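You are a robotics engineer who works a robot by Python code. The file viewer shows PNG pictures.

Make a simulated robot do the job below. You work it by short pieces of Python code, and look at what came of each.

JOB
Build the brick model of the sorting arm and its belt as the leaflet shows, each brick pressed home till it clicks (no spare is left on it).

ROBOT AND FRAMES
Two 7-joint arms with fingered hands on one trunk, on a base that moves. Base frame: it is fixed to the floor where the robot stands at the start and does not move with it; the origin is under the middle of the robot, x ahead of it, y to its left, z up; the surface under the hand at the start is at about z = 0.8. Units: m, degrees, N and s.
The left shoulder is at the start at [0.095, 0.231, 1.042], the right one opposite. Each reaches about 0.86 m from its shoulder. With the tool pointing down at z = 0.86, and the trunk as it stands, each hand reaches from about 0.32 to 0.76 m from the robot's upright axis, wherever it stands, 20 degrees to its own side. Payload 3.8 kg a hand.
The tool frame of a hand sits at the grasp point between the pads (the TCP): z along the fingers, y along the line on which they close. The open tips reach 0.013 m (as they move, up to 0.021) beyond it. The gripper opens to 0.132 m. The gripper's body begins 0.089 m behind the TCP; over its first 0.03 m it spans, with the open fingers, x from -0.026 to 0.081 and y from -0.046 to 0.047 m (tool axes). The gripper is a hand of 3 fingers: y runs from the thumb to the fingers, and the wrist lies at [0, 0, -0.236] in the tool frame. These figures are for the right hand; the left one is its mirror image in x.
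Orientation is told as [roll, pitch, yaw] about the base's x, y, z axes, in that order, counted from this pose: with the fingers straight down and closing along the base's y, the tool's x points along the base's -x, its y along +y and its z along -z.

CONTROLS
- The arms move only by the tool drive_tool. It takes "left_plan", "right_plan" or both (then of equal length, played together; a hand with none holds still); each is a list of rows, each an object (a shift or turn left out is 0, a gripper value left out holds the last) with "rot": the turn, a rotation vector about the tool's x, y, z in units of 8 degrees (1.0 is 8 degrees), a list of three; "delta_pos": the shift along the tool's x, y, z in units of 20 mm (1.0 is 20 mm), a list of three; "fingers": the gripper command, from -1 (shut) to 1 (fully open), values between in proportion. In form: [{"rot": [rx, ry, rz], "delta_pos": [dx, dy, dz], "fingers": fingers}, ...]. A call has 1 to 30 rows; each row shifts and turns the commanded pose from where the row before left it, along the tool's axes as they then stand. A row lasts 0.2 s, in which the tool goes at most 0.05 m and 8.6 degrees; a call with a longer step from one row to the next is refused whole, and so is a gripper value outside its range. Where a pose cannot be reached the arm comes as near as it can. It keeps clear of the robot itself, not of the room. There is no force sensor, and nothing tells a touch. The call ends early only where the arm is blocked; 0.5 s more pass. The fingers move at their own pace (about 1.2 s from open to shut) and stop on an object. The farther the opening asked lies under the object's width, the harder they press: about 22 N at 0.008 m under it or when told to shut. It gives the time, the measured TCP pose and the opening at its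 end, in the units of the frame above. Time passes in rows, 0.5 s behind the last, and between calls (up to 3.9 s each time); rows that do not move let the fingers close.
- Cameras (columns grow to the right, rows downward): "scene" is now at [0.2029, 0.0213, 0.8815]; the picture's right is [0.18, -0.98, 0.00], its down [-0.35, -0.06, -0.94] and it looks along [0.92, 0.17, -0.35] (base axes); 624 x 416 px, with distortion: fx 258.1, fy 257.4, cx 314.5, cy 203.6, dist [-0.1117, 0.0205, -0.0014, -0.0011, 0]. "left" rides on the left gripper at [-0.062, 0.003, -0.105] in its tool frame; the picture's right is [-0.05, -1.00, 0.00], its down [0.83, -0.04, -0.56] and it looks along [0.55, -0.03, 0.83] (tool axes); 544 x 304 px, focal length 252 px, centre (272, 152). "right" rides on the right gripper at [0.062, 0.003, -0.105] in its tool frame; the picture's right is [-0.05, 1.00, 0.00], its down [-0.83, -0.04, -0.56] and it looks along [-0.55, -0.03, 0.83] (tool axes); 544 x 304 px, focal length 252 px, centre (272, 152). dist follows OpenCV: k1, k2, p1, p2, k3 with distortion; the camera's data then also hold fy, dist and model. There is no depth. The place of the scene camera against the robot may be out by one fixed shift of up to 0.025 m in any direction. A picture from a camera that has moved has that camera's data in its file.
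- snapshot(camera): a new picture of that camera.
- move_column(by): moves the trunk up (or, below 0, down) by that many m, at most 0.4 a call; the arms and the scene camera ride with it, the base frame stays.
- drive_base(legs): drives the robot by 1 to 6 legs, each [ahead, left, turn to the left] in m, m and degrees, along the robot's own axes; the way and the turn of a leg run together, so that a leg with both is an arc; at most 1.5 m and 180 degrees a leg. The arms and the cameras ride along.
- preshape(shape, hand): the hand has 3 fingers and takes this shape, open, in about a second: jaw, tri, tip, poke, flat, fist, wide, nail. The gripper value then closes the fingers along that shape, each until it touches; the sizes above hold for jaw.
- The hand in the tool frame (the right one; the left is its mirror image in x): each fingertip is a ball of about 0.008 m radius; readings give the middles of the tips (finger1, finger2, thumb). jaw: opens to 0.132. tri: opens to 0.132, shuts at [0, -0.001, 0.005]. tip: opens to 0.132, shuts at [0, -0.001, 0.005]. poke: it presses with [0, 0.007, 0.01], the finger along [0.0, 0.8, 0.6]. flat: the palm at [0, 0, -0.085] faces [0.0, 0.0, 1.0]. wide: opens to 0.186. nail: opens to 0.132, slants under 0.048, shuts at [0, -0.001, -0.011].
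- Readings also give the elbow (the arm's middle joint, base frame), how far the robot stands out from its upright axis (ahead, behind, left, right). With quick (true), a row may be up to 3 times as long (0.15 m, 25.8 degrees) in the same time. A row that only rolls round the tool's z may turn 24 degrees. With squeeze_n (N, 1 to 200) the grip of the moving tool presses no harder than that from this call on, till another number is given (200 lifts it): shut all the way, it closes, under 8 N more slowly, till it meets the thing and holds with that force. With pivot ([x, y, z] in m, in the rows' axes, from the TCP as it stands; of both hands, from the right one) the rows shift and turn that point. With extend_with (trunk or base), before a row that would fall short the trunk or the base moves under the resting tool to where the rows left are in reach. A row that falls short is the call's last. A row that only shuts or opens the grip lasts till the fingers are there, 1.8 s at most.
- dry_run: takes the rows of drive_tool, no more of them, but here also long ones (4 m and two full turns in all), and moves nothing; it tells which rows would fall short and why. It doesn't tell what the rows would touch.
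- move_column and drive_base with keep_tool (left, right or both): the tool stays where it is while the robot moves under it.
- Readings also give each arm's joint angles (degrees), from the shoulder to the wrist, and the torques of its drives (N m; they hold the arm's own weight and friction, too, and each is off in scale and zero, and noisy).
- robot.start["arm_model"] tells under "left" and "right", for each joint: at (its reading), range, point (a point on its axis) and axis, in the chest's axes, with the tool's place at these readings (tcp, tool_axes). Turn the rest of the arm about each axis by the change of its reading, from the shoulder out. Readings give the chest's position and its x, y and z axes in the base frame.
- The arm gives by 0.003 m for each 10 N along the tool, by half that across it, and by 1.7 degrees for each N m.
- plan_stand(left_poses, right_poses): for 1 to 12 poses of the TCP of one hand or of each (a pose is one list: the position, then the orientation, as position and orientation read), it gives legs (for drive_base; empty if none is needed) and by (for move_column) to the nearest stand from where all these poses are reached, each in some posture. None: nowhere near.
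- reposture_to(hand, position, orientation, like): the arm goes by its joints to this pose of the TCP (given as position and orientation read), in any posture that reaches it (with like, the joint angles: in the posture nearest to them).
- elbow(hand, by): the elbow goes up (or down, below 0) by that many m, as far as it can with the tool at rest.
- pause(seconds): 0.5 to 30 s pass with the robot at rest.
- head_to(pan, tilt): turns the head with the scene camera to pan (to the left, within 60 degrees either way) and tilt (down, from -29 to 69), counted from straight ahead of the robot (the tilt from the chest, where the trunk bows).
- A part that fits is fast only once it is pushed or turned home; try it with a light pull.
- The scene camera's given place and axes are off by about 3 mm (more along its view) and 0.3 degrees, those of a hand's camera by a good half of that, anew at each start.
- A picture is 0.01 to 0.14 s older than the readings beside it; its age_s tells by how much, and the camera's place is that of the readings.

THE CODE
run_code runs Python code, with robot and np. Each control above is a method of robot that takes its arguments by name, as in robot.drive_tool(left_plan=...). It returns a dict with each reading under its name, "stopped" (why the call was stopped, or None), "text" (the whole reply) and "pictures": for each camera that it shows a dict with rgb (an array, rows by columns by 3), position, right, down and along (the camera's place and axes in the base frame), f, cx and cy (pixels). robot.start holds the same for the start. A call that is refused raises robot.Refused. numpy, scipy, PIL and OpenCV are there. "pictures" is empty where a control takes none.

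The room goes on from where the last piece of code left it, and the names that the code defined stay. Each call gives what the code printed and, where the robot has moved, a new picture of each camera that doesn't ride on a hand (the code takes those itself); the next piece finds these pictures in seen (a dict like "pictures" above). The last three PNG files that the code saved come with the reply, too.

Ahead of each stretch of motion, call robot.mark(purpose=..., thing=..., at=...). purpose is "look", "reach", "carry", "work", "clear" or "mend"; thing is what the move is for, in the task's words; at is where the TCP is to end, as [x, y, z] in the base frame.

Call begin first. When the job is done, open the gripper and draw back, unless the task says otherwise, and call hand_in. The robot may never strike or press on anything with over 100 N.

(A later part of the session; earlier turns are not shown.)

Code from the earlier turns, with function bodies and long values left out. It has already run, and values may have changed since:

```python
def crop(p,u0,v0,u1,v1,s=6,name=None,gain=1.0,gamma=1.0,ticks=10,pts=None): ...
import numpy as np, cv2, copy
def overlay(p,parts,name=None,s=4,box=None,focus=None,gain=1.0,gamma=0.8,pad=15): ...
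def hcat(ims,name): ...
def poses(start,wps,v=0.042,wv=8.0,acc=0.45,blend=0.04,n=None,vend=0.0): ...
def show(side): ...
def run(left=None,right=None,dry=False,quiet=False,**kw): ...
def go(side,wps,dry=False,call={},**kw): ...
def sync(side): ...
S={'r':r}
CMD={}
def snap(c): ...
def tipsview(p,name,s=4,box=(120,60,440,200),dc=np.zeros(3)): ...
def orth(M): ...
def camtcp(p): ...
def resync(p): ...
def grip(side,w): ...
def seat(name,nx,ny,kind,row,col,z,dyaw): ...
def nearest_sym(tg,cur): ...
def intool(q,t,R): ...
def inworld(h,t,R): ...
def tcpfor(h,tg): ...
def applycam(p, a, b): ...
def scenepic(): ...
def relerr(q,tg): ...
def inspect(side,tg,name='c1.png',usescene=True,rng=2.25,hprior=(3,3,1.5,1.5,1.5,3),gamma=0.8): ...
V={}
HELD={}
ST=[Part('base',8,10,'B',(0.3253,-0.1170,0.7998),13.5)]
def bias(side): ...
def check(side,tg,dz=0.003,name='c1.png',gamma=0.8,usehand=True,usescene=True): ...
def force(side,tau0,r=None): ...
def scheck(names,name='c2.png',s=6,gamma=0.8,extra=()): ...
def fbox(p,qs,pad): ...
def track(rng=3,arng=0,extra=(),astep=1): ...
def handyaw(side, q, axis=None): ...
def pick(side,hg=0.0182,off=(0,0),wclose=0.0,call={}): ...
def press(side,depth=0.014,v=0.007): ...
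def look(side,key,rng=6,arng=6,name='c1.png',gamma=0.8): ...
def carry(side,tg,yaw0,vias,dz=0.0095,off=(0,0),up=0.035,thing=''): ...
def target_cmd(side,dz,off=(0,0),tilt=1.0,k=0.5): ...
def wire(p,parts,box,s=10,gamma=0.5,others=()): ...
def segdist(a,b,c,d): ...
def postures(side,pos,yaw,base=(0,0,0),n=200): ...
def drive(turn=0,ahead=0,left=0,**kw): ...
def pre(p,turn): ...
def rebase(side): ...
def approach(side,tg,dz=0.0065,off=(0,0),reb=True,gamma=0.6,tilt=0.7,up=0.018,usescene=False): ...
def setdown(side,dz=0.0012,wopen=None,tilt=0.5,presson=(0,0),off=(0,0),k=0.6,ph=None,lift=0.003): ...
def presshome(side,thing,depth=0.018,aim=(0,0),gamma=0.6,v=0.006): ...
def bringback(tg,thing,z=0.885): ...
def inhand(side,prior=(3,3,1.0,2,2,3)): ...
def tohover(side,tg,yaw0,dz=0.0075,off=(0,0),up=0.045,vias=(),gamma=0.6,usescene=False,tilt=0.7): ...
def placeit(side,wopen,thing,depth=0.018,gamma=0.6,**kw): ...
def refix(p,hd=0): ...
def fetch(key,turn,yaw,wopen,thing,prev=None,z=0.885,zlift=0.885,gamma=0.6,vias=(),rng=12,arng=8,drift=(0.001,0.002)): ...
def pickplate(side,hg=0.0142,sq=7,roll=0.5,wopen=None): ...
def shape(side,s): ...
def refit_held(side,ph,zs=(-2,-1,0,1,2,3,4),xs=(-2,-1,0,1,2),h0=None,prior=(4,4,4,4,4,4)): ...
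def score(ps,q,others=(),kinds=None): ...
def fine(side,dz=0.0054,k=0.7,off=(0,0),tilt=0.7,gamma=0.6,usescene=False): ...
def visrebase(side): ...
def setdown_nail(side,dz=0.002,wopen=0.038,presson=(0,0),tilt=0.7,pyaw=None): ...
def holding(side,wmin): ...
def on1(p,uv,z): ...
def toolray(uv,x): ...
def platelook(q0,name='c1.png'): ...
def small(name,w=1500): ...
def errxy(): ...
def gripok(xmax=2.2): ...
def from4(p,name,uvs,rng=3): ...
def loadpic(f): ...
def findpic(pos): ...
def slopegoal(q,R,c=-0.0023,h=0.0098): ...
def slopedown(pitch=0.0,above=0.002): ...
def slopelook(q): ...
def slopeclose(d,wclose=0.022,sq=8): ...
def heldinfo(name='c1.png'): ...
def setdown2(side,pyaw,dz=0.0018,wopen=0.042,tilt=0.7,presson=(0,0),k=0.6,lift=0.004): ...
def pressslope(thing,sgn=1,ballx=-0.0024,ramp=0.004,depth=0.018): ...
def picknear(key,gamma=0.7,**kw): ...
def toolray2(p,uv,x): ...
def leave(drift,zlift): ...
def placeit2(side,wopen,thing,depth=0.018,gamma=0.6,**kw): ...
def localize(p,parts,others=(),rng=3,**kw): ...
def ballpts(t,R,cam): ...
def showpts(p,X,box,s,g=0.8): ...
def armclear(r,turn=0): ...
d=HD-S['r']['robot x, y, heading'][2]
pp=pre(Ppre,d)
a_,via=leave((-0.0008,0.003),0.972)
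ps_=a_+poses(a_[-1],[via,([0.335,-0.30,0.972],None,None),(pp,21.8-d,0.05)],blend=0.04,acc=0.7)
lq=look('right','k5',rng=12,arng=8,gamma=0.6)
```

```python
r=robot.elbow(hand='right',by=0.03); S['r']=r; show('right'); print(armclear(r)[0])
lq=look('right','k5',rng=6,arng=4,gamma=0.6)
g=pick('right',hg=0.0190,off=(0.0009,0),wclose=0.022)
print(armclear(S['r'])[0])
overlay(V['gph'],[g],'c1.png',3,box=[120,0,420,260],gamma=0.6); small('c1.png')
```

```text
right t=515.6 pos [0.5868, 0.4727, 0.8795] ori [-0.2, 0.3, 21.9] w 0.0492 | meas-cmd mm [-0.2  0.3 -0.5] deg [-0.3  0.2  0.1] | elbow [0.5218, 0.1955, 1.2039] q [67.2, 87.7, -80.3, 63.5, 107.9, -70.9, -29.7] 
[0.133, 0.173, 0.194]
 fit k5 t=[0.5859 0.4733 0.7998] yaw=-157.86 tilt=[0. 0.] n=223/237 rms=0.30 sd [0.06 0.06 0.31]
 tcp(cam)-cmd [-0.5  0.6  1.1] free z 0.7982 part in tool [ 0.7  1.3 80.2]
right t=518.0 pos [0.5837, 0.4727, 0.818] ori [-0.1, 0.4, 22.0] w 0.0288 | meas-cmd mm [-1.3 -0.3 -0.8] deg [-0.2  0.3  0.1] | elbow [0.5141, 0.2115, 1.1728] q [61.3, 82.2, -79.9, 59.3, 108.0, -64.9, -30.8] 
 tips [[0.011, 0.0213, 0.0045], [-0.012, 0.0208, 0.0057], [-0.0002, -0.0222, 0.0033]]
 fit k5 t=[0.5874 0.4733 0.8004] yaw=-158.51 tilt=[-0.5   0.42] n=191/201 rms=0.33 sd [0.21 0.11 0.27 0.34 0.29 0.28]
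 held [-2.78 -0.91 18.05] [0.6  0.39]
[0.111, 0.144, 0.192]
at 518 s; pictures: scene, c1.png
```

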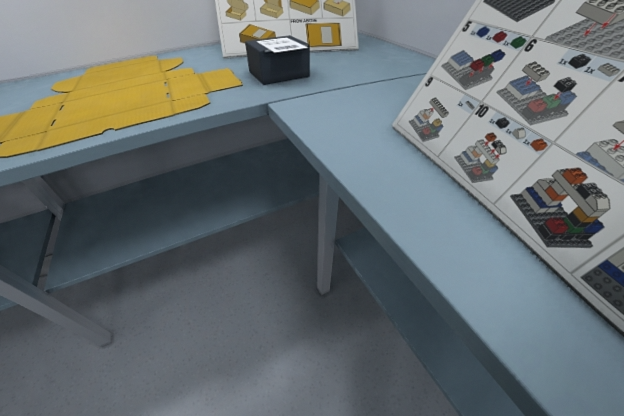

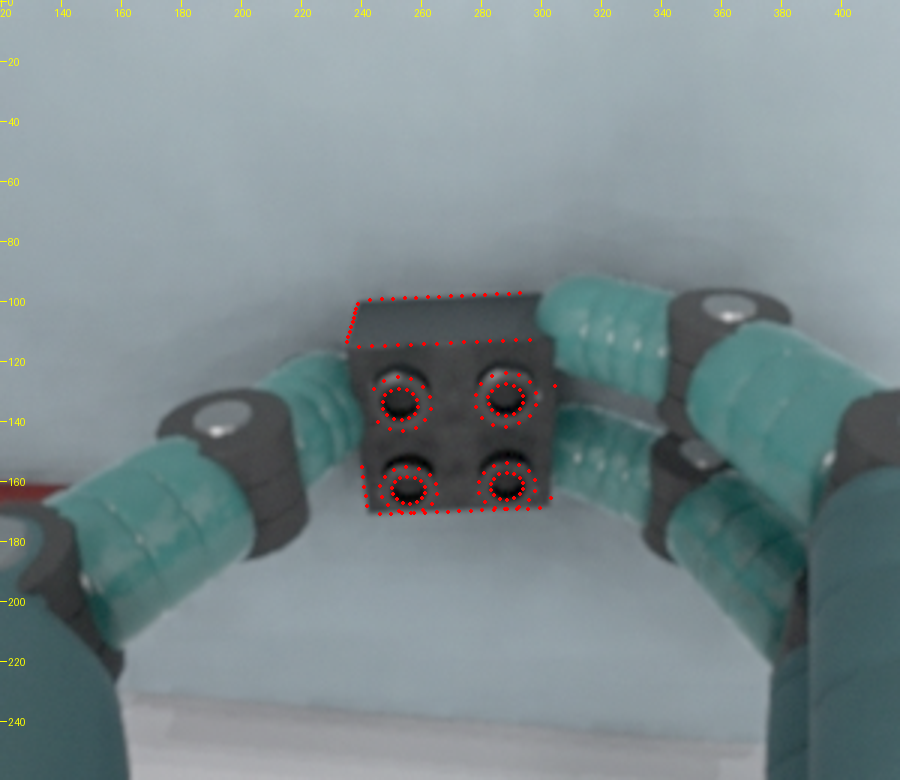

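```python
tg=seat('k5',2,2,'b',3.5,5.5,0.1024,0); thing="black 2x2 brick for the arm's top"
robot.mark(purpose="carry", thing=thing, at=[float(x) for x in tg.t+[0,0,0.018]])
c=CMD['right'][0]
go('right',[([c[0],c[1],0.865],None,None),([0.560,0.380,0.905],None,None)],v=0.03,blend=0.025)
holding('right',0.026); inhand('right'); print(np.round(HELD['right'].t*1e3,2),np.round(np.degrees(HELD['right'].R[:2,2]),2),armclear(S['r'])[0])
gripok(3.6)
drive(-S['r']['robot x, y, heading'][2]); rebase('right'); track(rng=12,arng=2); holding('right',0.026)
ps=scenepic(); overlay(ps,ST,'c1.png',3,focus=ST,pad=20); small('c1.png')
```

```text
right t=520.0 pos [0.5613, 0.3796, 0.9047] ori [-0.1, 0.3, 21.9] w 0.0287 | meas-cmd mm [ 1.3 -0.4 -0.3] deg [-0.2  0.2  0. ] | elbow [0.5441, 0.1061, 1.2626] q [60.4, 106.5, -77.2, 92.9, 107.2, -64.5, -19.6] 
 in hand [-2.76 -1.12 18.17] tilt [0.49 0.69]
[-2.76 -1.12 18.17] [0.49 0.69] [0.175, 0.176, 0.16]
 base [-3.0e-04 -2.8e-03  9.4e+01] -> [-0.0013  0.      0.4   ] t 524.4  chest [-0.0129, -0.0012, 1.1795]
right t=524.4 pos [0.3462, -0.5826, 0.9046] ori [-0.1, 0.3, -71.6] w 0.0287 | meas-cmd mm [ 0.6  0.6 -0.4] deg [0.3 0.2 0.1] | elbow [0.0761, -0.5503, 1.2651] q [60.4, 106.4, -77.3, 92.8, 107.3, -64.6, -19.7] 
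 rebase [ 0.8  0.6 -0.8]
 plate now base t=[ 0.3164 -0.1137  0.7998] yaw=14.41 tilt=[0. 0.] moved [-0.  -0.1  0. ] -0.01
at 524 s; pictures: scene, c1.png
```

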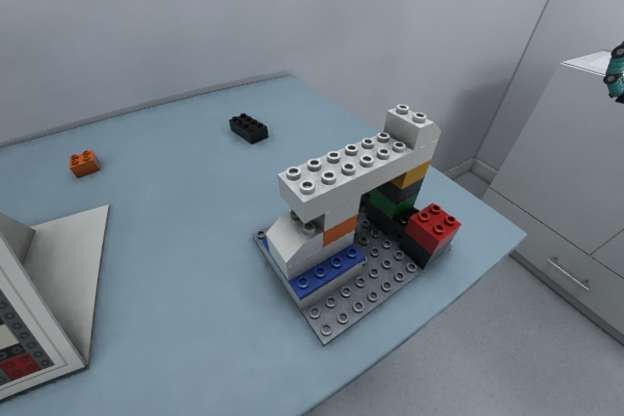

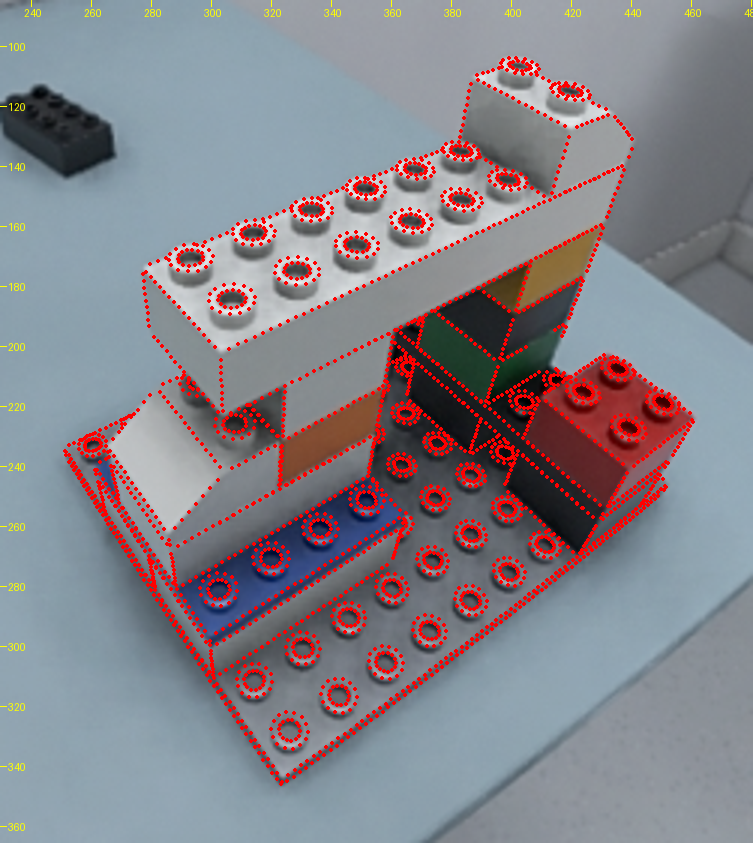

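```python
tg=seat('k5',2,2,'b',3.5,5.5,0.1024,0)
q=tohover('right',tg,-76,dz=0.0075,up=0.05,off=(0.001,0.004),vias=[([0.335,-0.27,0.978],None,None)],usescene=True); small('c1.png'); print(errxy())
```

```text
in hand [-3.38 -1.1  18.15] tilt [0.78 0.79]
right t=528.1 pos [0.3209, -0.123, 0.9369] ori [0.5, 1.1, -74.9] w 0.028 | meas-cmd mm [ 0.3 -1.2  2.6] deg [0.5 0.2 0.1] | elbow [0.2961, -0.4235, 1.1904] q [84.0, 58.9, -71.1, 132.0, 87.7, -85.7, 76.2] 
 loc right shift mm [0.84 1.31 0.46] deg [0.14 0.13 0.19]
 hand only: err v,w,z mm [-0.84  2.66 10.06] deg [ 1.22 -0.29 -0.13]
 loc scene shift mm [ 0.01 -0.26 -0.21] deg [-0.1   0.14 -0.06]
 fit k5 t=[ 0.3188 -0.126   0.9194] yaw=104.61 tilt=[-0.3 -2.1] n=320/382 rms=0.29 sd [0.13 0.12 0.08 0.27 0.33 0.24]
 both     : err v,w,z mm [-0.68  3.53 11.2 ] deg [ 1.96 -0.81  0.18]
 in hand [-2.1  -1.23 17.1 ] change [ 1.28 -0.13 -1.05] [-1.02  1.68 -0.13]
 tcp(vis)-cmd [-1.22 -2.21  2.26] [0.5  0.09 0.05]
3.5966603005905204
at 528 s; pictures: scene, c1.png
```

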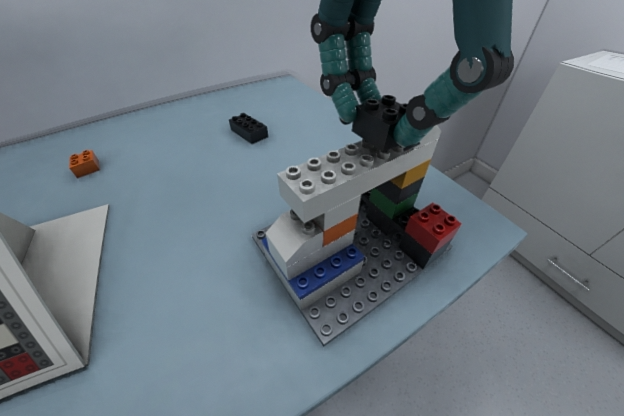

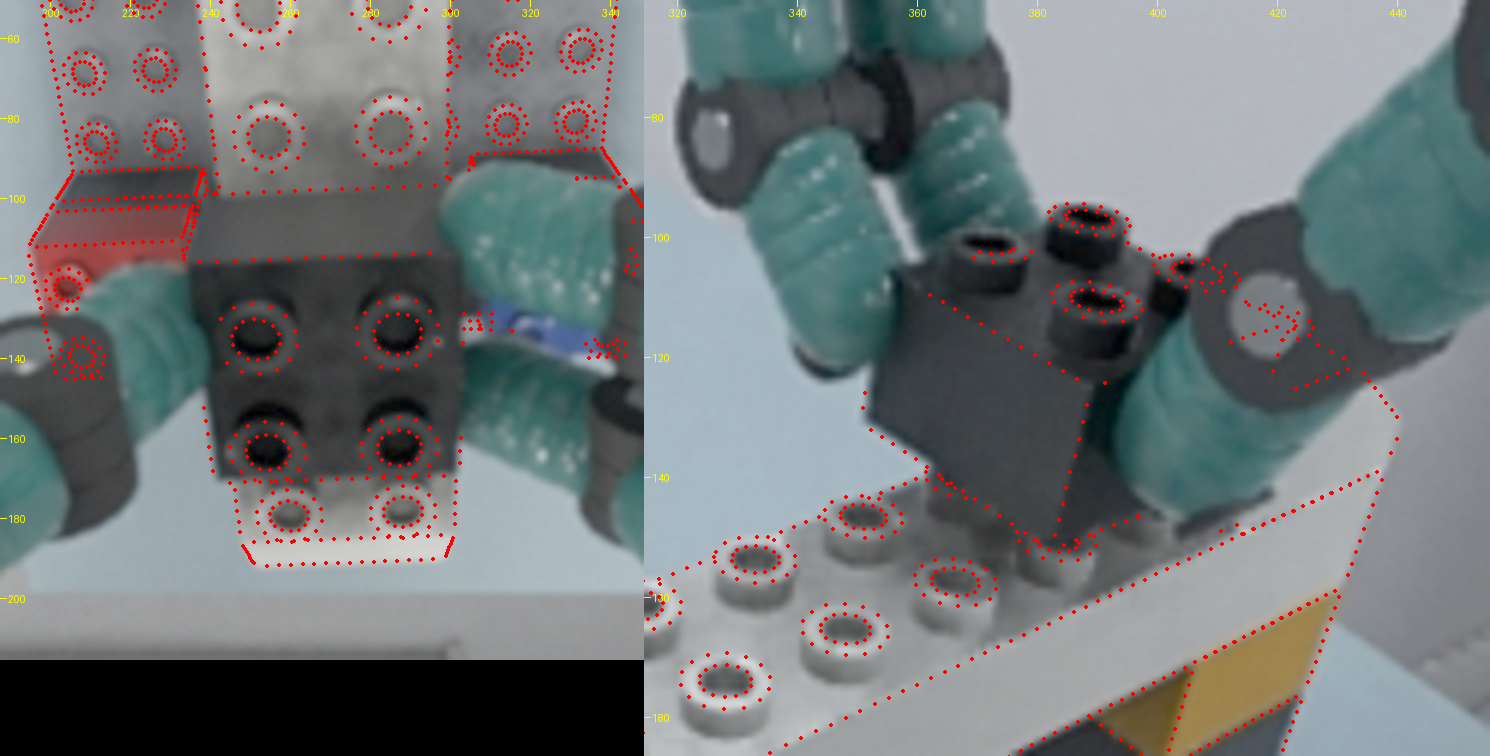

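```python
print(S['r']['right_fingertips']); h=HELD['right']; print(np.round([(h.R.T@(np.array(x)-h.t))*1e3 for x in S['r']['right_fingertips']],1))
q=fine('right',dz=0.0058,k=0.6,off=(0,0.0007),tilt=0.8,usescene=True); small('c1.png'); print(errxy(),S['r']['right_fingertips'])
```

```text
[[0.0125, 0.0209, 0.0041], [-0.012, 0.0208, 0.0057], [-0.0005, -0.0216, 0.004]]
[[ 15.  -22.1  12.7]
 [ -9.6 -22.1  11.5]
 [  1.7  20.3  13.2]]
right t=528.9 pos [0.3212, -0.1254, 0.9329] ori [-0.2, -0.7, -75.3] w 0.028 | meas-cmd mm [-0.5 -0.7  3. ] deg [ 0.3  0.2 -0.1] | elbow [0.3005, -0.4212, 1.1882] q [84.2, 57.8, -72.1, 131.0, 87.4, -87.1, 76.7] 
 loc right shift mm [0.76 1.36 1.27] deg [0.08 0.07 0.09]
 hand only: err v,w,z mm [-0.38 -0.67  5.97] deg [ 0.04  0.03 -0.27]
 loc scene shift mm [ 0.07 -0.23 -0.26] deg [-0.1   0.15 -0.06]
 fit k5 t=[ 0.3201 -0.1296  0.9148] yaw=104.22 tilt=[ 0.09 -0.16] n=332/384 rms=0.31 sd [0.12 0.13 0.08 0.29 0.32 0.24]
 both     : err v,w,z mm [-0.38 -0.27  6.65] deg [ 0.18  0.05 -0.2 ]
 in hand [-2.13 -1.27 17.15] change [-0.03 -0.04  0.05] [ 0.08  0.02 -0.06]
 tcp(vis)-cmd [-0.88 -2.25  2.08] [ 0.24  0.15 -0.22]
0.46519414604002923 [[0.0125, 0.0209, 0.0041], [-0.012, 0.0208, 0.0057], [-0.0005, -0.0216, 0.004]]
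at 529 s; pictures: scene, c1.png
```

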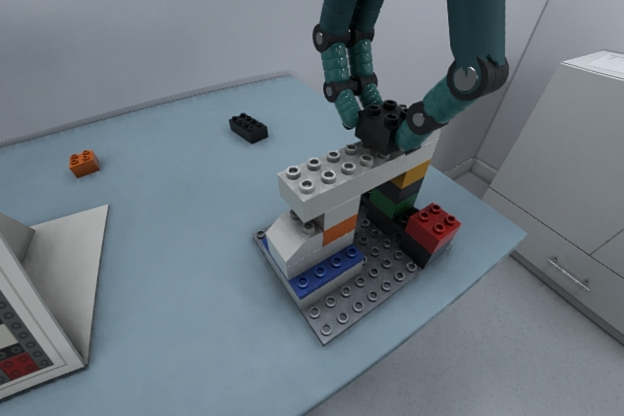

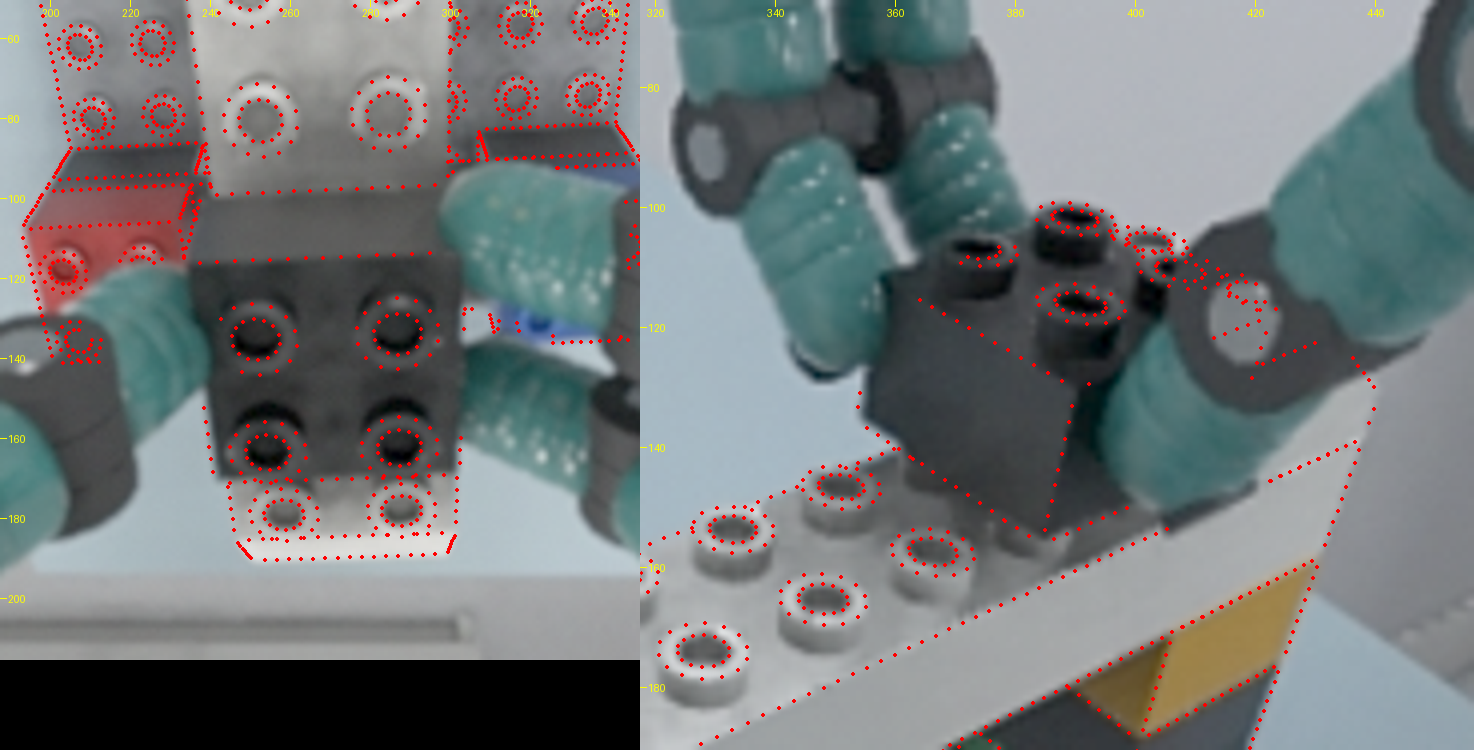

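```python
visrebase('right')
q=placeit('right',0.042,thing,depth=0.0175,off=(0,0.0003)); small('c1.png'); small('c3.png')
```

```text
right t=534.4 pos [0.3188, -0.1291, 0.951] ori [-0.2, 0.5, -75.2] w 0.0002 | meas-cmd mm [0.8 0.7 0. ] deg [ 0.4  0.3 -0.2] | elbow [0.2933, -0.4265, 1.1971] q [85.2, 60.0, -69.8, 132.2, 90.5, -87.3, 75.7] 
 CHECK k5 z0 3.0 err mm [-0.09 -0.1   3.33] deg [-0.71  0.42 -0.25] | tcp above seat [-2.8 -0.9 42.5] tcp(vis)-cmd [-0.1 -1.  -0.3]
 recentre [ 0.5  1.2 -0. ]
right t=536.2 pos [0.321, -0.1259, 0.9402] ori [0.6, 0.5, -75.1] w 0.0002 | meas-cmd mm [ 2.4  2.7 14.5] deg [ 0.6 -0.5 -0.1] | elbow [0.2961, -0.4244, 1.1921] q [83.7, 59.1, -70.8, 131.7, 87.6, -86.5, 75.9] 
 force [ 0.1 -0.6 35.2] [[0.0114, -0.0013, 0.002], [-0.0116, 0.0004, 0.0012], [0.0002, 0.0009, -0.0003]]
 CHECK k5 z0 0.0 err mm [-0.15 -0.15  0.23] deg [-0.33  0.25  0.11] | tcp above seat [ 0.7  1.7 30.2] tcp(vis)-cmd [ 2.1  1.1 12.7]
 tip centre above part top: 9.4 (10.0-10.9 when home)
at 536 s; pictures: scene, c3.png, c1.png
```

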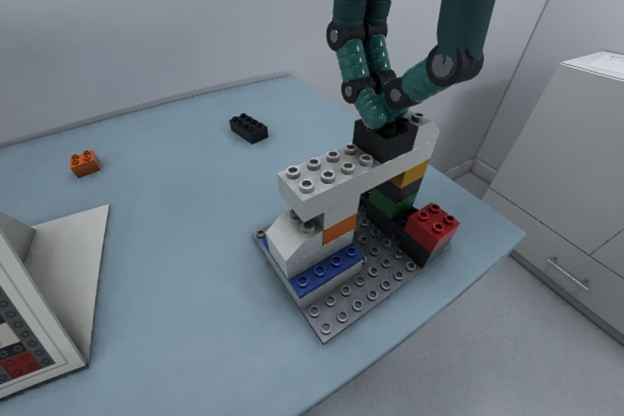

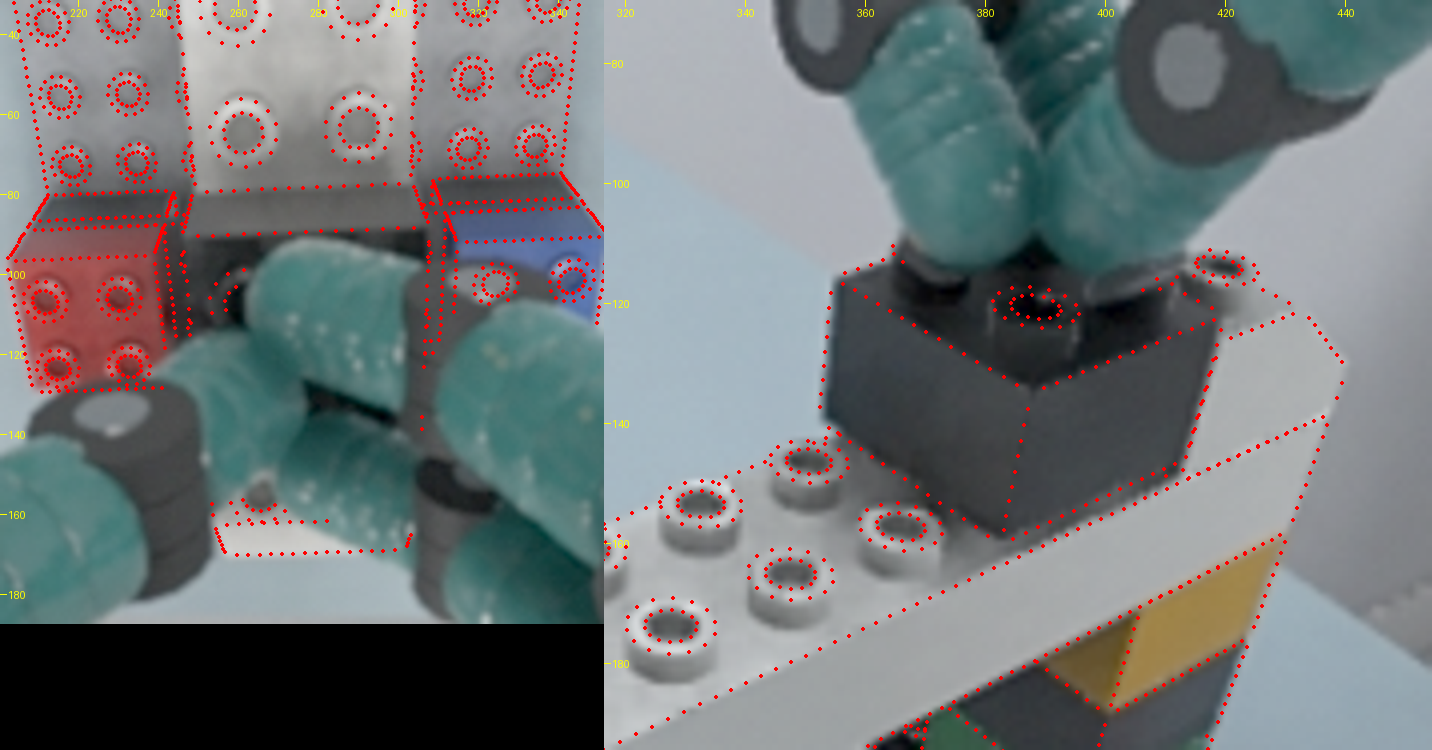

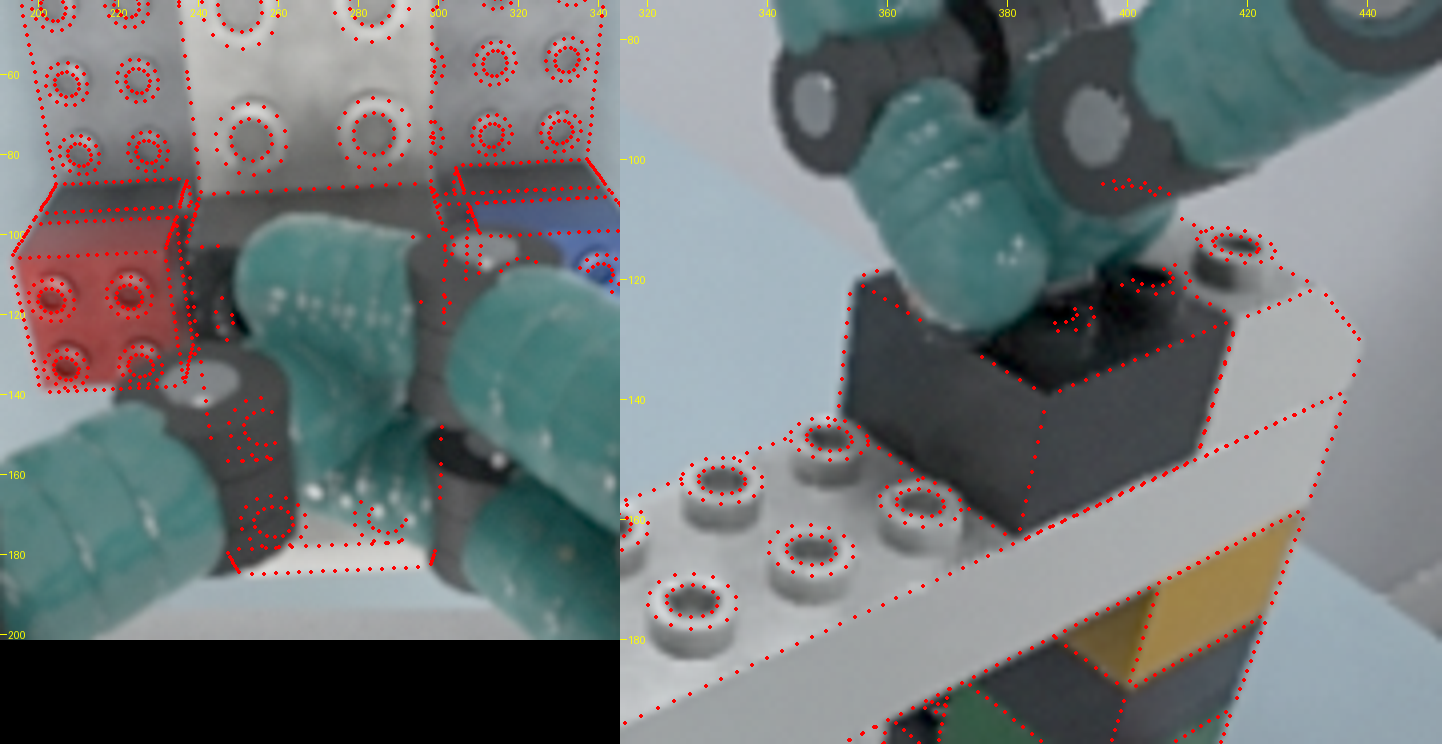

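```python
ST.append(V['tg']); r=S['r']
for hd in (30,38,46):
    o=postures('right',[0.5629,0.1938,0.818],-72.8,base=(0,0,hd))
    print(hd,[(round(float(a[0]),3),round(float(a[1][2]),2),int(a[2][2]),int(a[2][6])) for a in o[::max(1,len(o)//6)]])
```

```text
30 [(0.071, 1.01, 3, 27), (0.101, 1.07, -49, 49), (0.104, 1.09, -59, 51), (0.106, 1.11, -69, 53), (0.108, 1.13, -81, 53), (0.108, 1.15, -93, 53), (0.098, 1.23, -146, -144)]
38 [(0.079, 0.97, 9, 26), (0.115, 1.06, -47, 57), (0.117, 1.08, -56, 59), (0.12, 1.11, -68, 61), (0.121, 1.14, -81, 61), (0.122, 1.17, -95, 61), (0.113, 1.26, -146, 41)]
46 [(0.107, 0.97, -7, 45), (0.124, 1.05, -42, 62), (0.127, 1.08, -53, 65), (0.129, 1.12, -67, 67), (0.13, 1.15, -81, 68), (0.131, 1.18, -95, 67), (0.129, 1.24, -125, 61)]
at 536 s; pictures: none, as the robot has not moved
```

```python
thing="orange 2x2 brick for the arm's top"
q=fetch('o2',40,-72.8,0.05,thing,['k5'],z=0.885,zlift=0.970,drift=(0.002,0.002),vias=[([0.40,-0.155,0.968],None,None)],gamma=0.7)
print(armclear(S['r'])[0]); small('c1.png'); small('c2.png')
```

```text
right t=538.8 pos [0.5572, -0.2089, 0.8839] ori [-0.3, 0.2, -112.4] w 0.0489 | meas-cmd mm [ 0.2  1.4 -1.1] deg [0.3 0.2 0. ] | elbow [0.3171, -0.3826, 1.1577] q [82.0, 49.2, -73.1, 73.7, 87.7, -82.4, 64.1] 
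 plate now base t=[ 0.3167 -0.1136  0.7998] yaw=14.46 tilt=[0. 0.] moved [0.3 0.2 0. ] 0.05
 loc scene shift mm [-0.06 -0.13 -0.12] deg [-0.08  0.12 -0.07]
 SEAT k5 dz 0.06 mm | with tilt dz 0.07 [ 0.   -0.11]
 base [-0.0013  0.      0.4   ] -> [ 1.00e-03 -5.00e-04  4.02e+01] t 541.1  chest [-0.0093, -0.0082, 1.1787]
right t=541.1 pos [0.5622, 0.1948, 0.8831] ori [-0.4, 0.2, -72.9] w 0.049 | meas-cmd mm [-2.4 -0.5 -1.9] deg [ 0.1  0.4 -0.3] | elbow [0.4943, -0.0899, 1.1584] q [82.0, 49.2, -73.1, 73.8, 87.7, -82.5, 64.2] 
 rebase [-2.  -0.7 -1.9]
 fit o2 t=[0.5642 0.1953 0.7998] yaw=16.43 tilt=[0. 0.] n=227/236 rms=0.22 sd [0.05 0.05 0.25]
 tcp(cam)-cmd [ 0.3 -0.2 -0. ] free z 0.7989 part in tool [ 0.2  1.8 83.3]
[0.26, 0.14, 0.147]
at 541 s; pictures: scene, c1.png, c2.png
```

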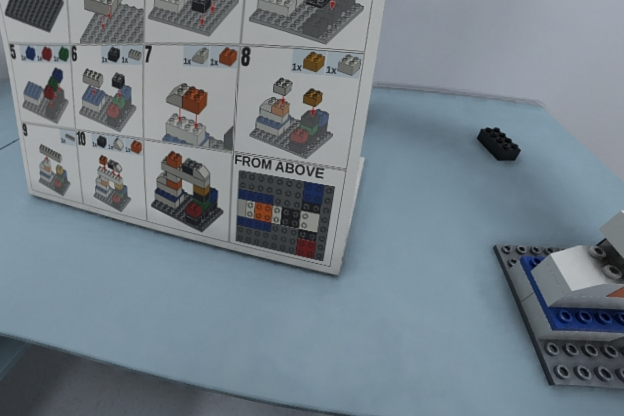

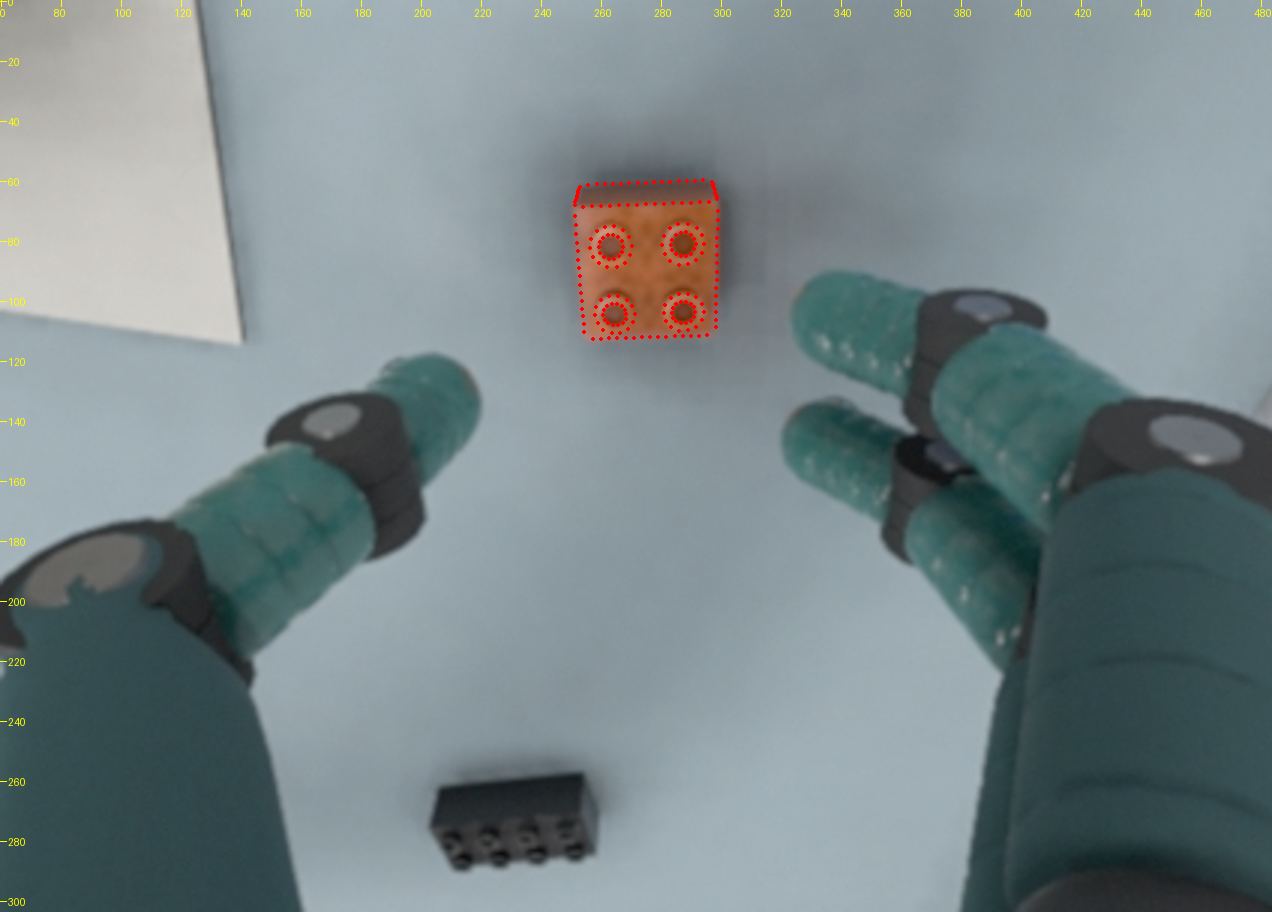

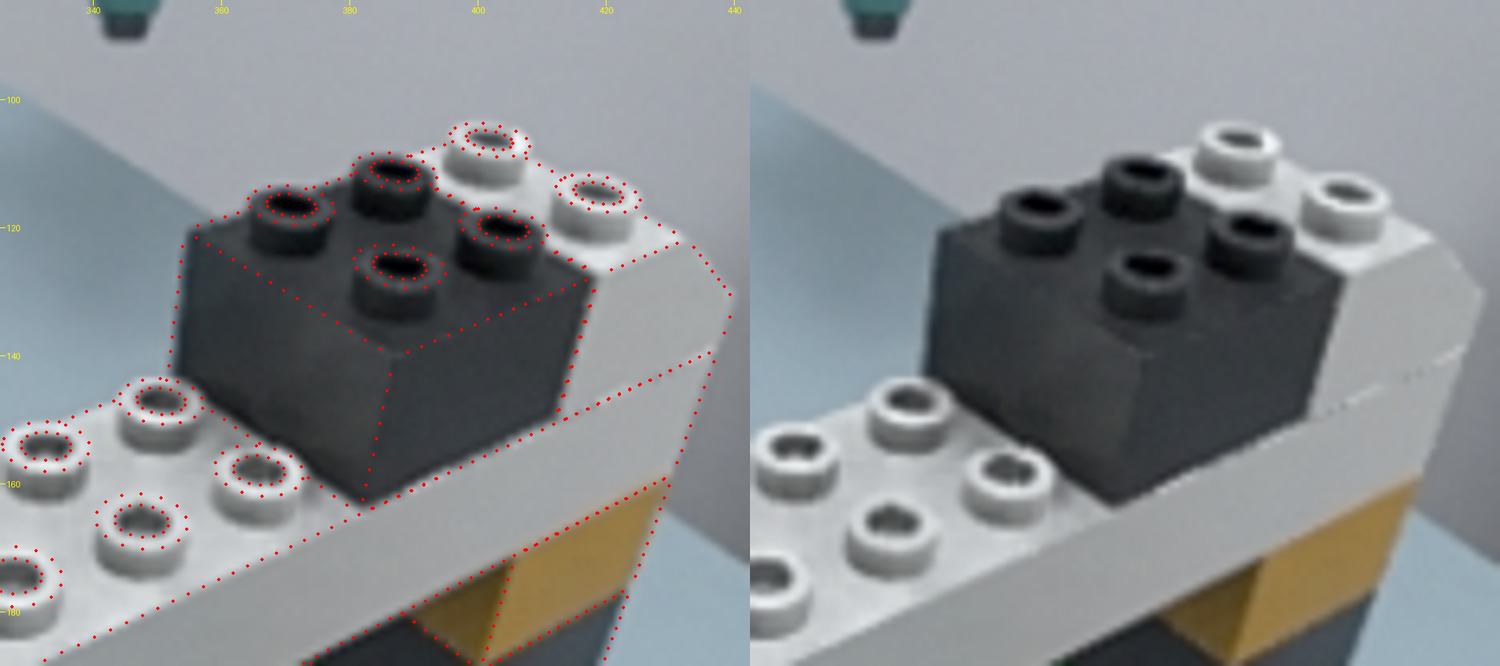

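```python
ims=[scenepic() for _ in range(5)]; b2=dict(ims[0]); b2['rgb']=np.mean([np.asarray(i['rgb'],float) for i in ims],0).round().astype(np.uint8)
hcat([crop(b2,225,150,345,275,7,None,1.2,0.8,0),crop(b2,80,125,235,245,7,None,1.2,0.8,0)],'c2.png'); small('c2.png',1900)
g=pick('right',hg=0.0178,off=(-0.0005,0),wclose=0.022)
overlay(V['gph'],[g],'c1.png',3,box=[120,0,420,260],gamma=0.7); small('c1.png'); print(armclear(S['r'])[0])
```

```text
right t=543.8 pos [0.5624, 0.1964, 0.8192] ori [-0.4, 0.2, -73.6] w 0.0282 | meas-cmd mm [-2.   1.6  1.6] deg [0.1 0.4 0. ] | elbow [0.4835, -0.0866, 1.1251] q [76.8, 45.0, -74.2, 68.7, 84.1, -77.0, 63.0] 
 tips [[0.0125, 0.023, 0.0048], [-0.0125, 0.021, 0.0054], [0.0001, -0.0208, 0.0026]]
 fit o2 t=[0.5622 0.1945 0.8   ] yaw=16.27 tilt=[ 0.53 -0.08] n=213/225 rms=0.32 sd [0.11 0.18 0.23 0.27 0.32 0.24]
 held [-0.93 -0.53 16.93] [0.1  0.15]
[0.239, 0.123, 0.149]
at 544 s; pictures: scene, c2.png, c1.png
```

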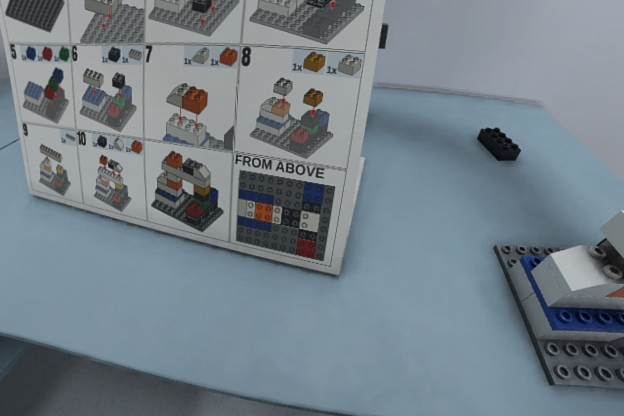

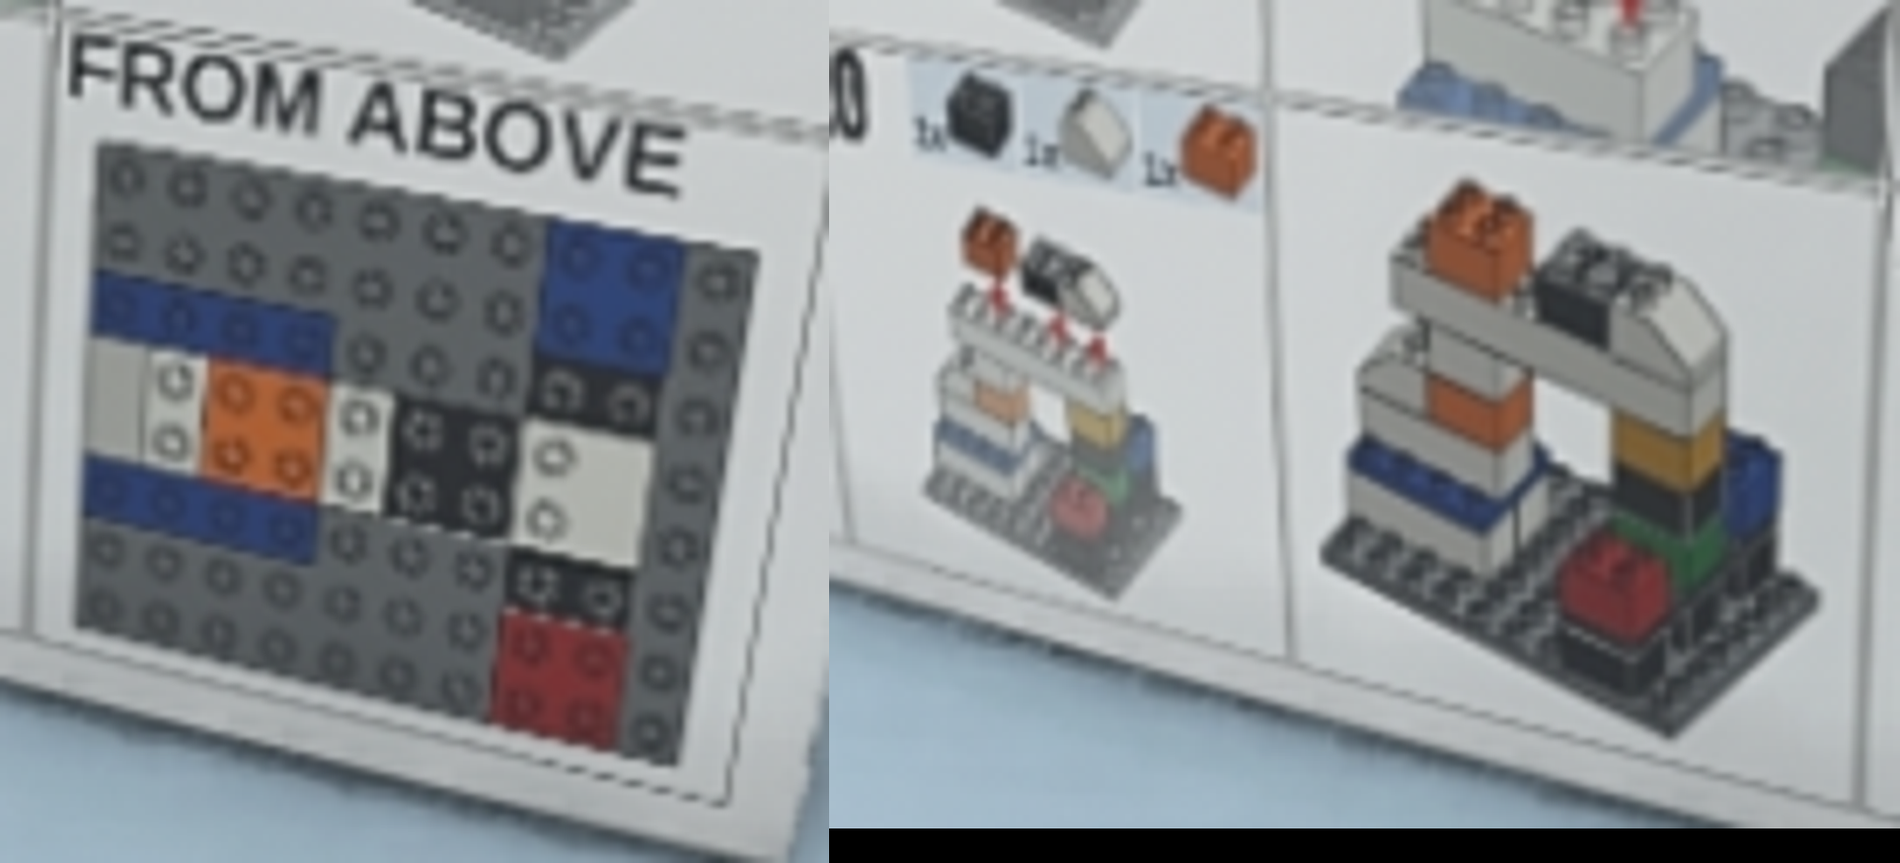

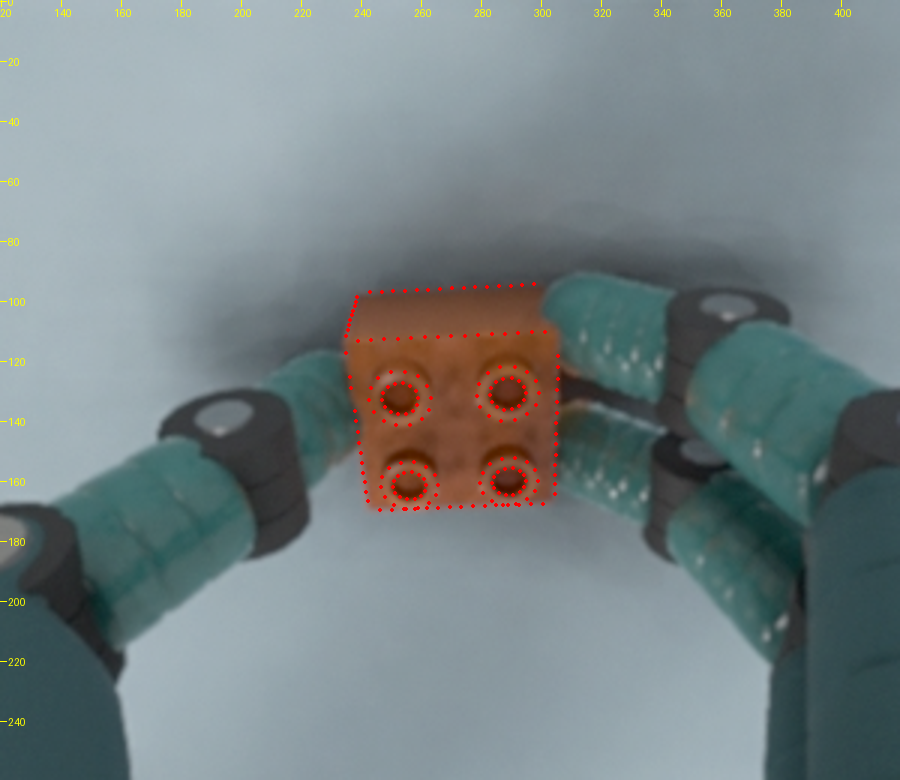

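```python
gripok()
tg=seat('o2',2,2,'b',3.5,2.5,0.1024,0)
bringback(tg,thing,z=0.915); holding('right',0.026)
tg=seat('o2',2,2,'b',3.5,2.5,0.1024,0)
q=tohover('right',tg,-76,dz=0.0070,up=0.042,off=(0.001,0.001),vias=[([0.41,-0.115,0.968],None,None)],usescene=True,gamma=0.8); small('c1.png'); print(errxy())
```

```text
right t=545.5 pos [0.5638, 0.1956, 0.9169] ori [-0.4, 0.2, -73.6] w 0.0283 | meas-cmd mm [-0.6  0.8  1.9] deg [0.1 0.4 0. ] | elbow [0.4919, -0.0959, 1.1748] q [84.1, 50.2, -71.3, 74.1, 89.0, -85.8, 64.8] 
 base [ 1.00e-03 -5.00e-04  4.02e+01] -> [ 0.0045  0.001  -0.3   ] t 547.9  chest [-0.0117, 0.0018, 1.1784]
right t=547.9 pos [0.5553, -0.2192, 0.9171] ori [-0.5, 0.3, -114.2] w 0.0283 | meas-cmd mm [-4.4 -2.8  2.1] deg [ 0.5  0.3 -0.1] | elbow [0.3136, -0.3912, 1.1742] q [84.1, 50.2, -71.3, 74.1, 89.0, -85.9, 64.8] 
 rebase [-4.4 -3.4  1.4]
 plate now base t=[ 0.3167 -0.1135  0.7998] yaw=14.46 tilt=[0. 0.] moved [0. 0. 0.] 0.0
 in hand [-1.17 -0.73 17.34] tilt [0.08 0.5 ]
right t=550.5 pos [0.3102, -0.0793, 0.936] ori [-0.1, 0.6, -75.5] w 0.0277 | meas-cmd mm [0.2 0.7 3.1] deg [ 0.4  0.6 -0.2] | elbow [0.3172, -0.3822, 1.1761] q [85.4, 48.3, -71.1, 128.4, 86.7, -88.9, 82.4] 
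 loc right shift mm [ 0.71  1.2  -0.72] deg [0.18 0.14 0.06]
 hand only: err v,w,z mm [0.24 0.55 8.81] deg [-0.11 -0.04 -0.46]
 loc scene shift mm [-0.2   0.   -0.08] deg [-0.06  0.25 -0.07]
 fit o2 t=[ 0.309  -0.0817  0.9173] yaw=14.13 tilt=[-0.43 -0.13] n=371/403 rms=0.27 sd [0.1  0.08 0.07 0.21 0.27 0.18]
 both     : err v,w,z mm [0.4  0.73 9.09] deg [ 0.02 -0.45 -0.33]
 in hand [-0.79 -1.16 16.92] change [ 0.39 -0.43 -0.42] [-0.93 -0.33  0.27]
 tcp(vis)-cmd [-0.08 -0.76  1.27] [ 0.27  0.41 -0.05]
0.8333210638065
at 551 s; pictures: scene, c1.png
```

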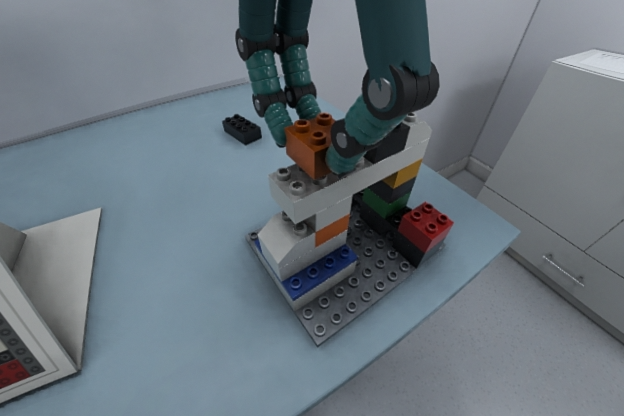

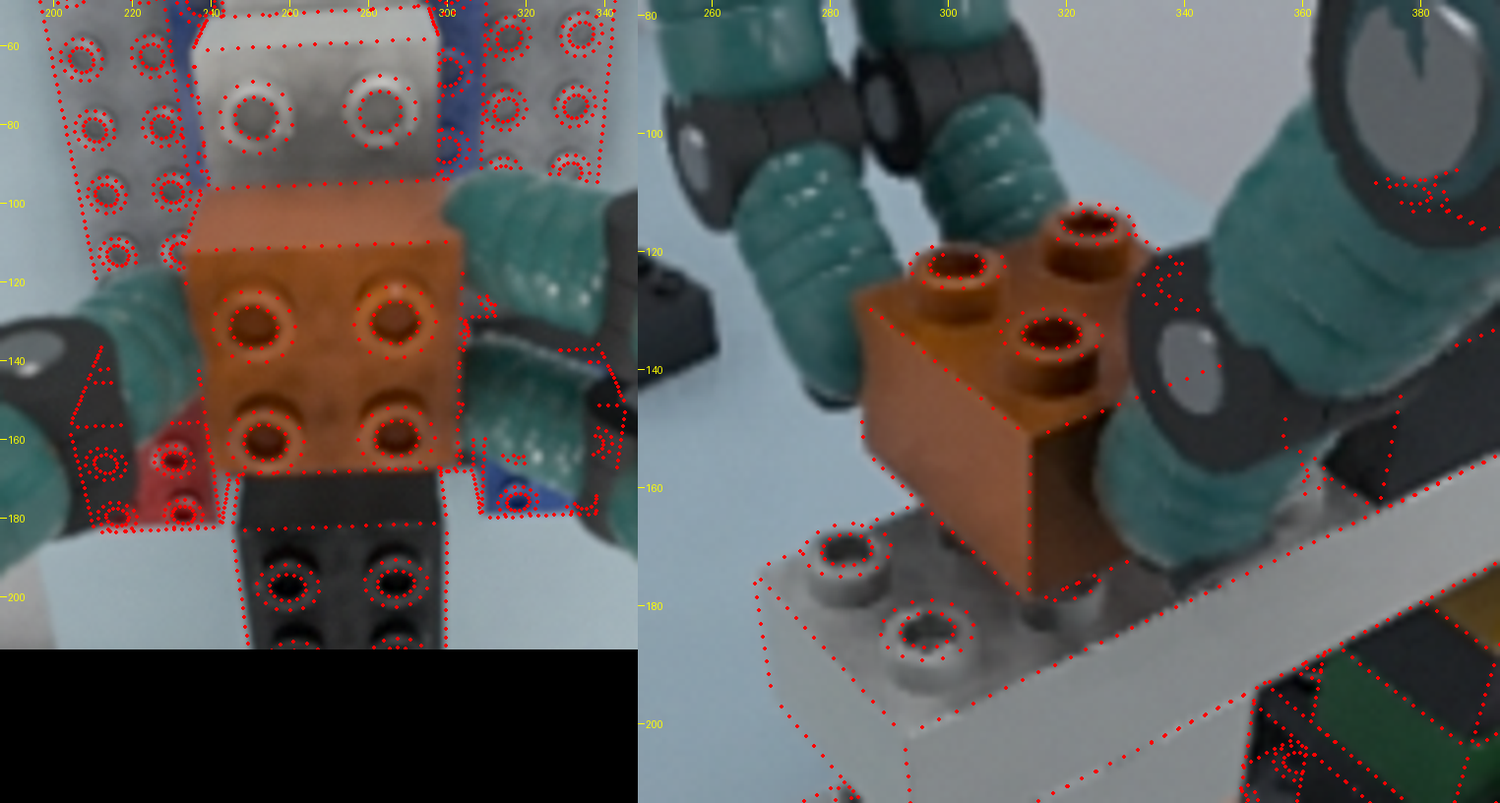

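```python
visrebase('right')
q=placeit('right',0.042,thing,depth=0.0175,gamma=0.8); small('c1.png'); small('c3.png')
```

```text
right t=555.9 pos [0.3058, -0.0813, 0.9521] ori [-0.1, 0.7, -74.9] w 0.0 | meas-cmd mm [-0.6  1.7  1.1] deg [0.6 0.3 0.1] | elbow [0.3168, -0.3804, 1.1892] q [87.5, 49.5, -70.2, 129.5, 89.6, -89.2, 82.5] 
 CHECK o2 z0 3.0 err mm [ 0.02 -0.16  3.01] deg [-0.3  -0.06  0.16] | tcp above seat [-2.6 -0.2 42.5] tcp(vis)-cmd [-0.1 -0.3 -0.3]
 recentre [ 0.5  0.4 -0. ]
right t=557.8 pos [0.3098, -0.0821, 0.9404] ori [0.6, 0.7, -75.1] w 0.0 | meas-cmd mm [ 2.9  0.5 14.7] deg [ 0.8 -0.4 -0.1] | elbow [0.3171, -0.3822, 1.1824] q [86.1, 49.1, -71.1, 129.2, 86.9, -88.5, 82.3] 
 force [ 2.8 -3.2 35.1] [[0.0121, -0.0004, 0.0023], [-0.0124, 0.0022, 0.0021], [-0.0004, 0.0001, 0.0009]]
 CHECK o2 z0 0.0 err mm [ 0.06 -0.08 -0.06] deg [-0.07 -0.17  0.03] | tcp above seat [ 0.2 -0.8 31.5] tcp(vis)-cmd [ 2.2 -0.6 14. ]
 tip centre above part top: 10.1 (10.0-10.9 when home)
at 558 s; pictures: scene, c3.png, c1.png
```

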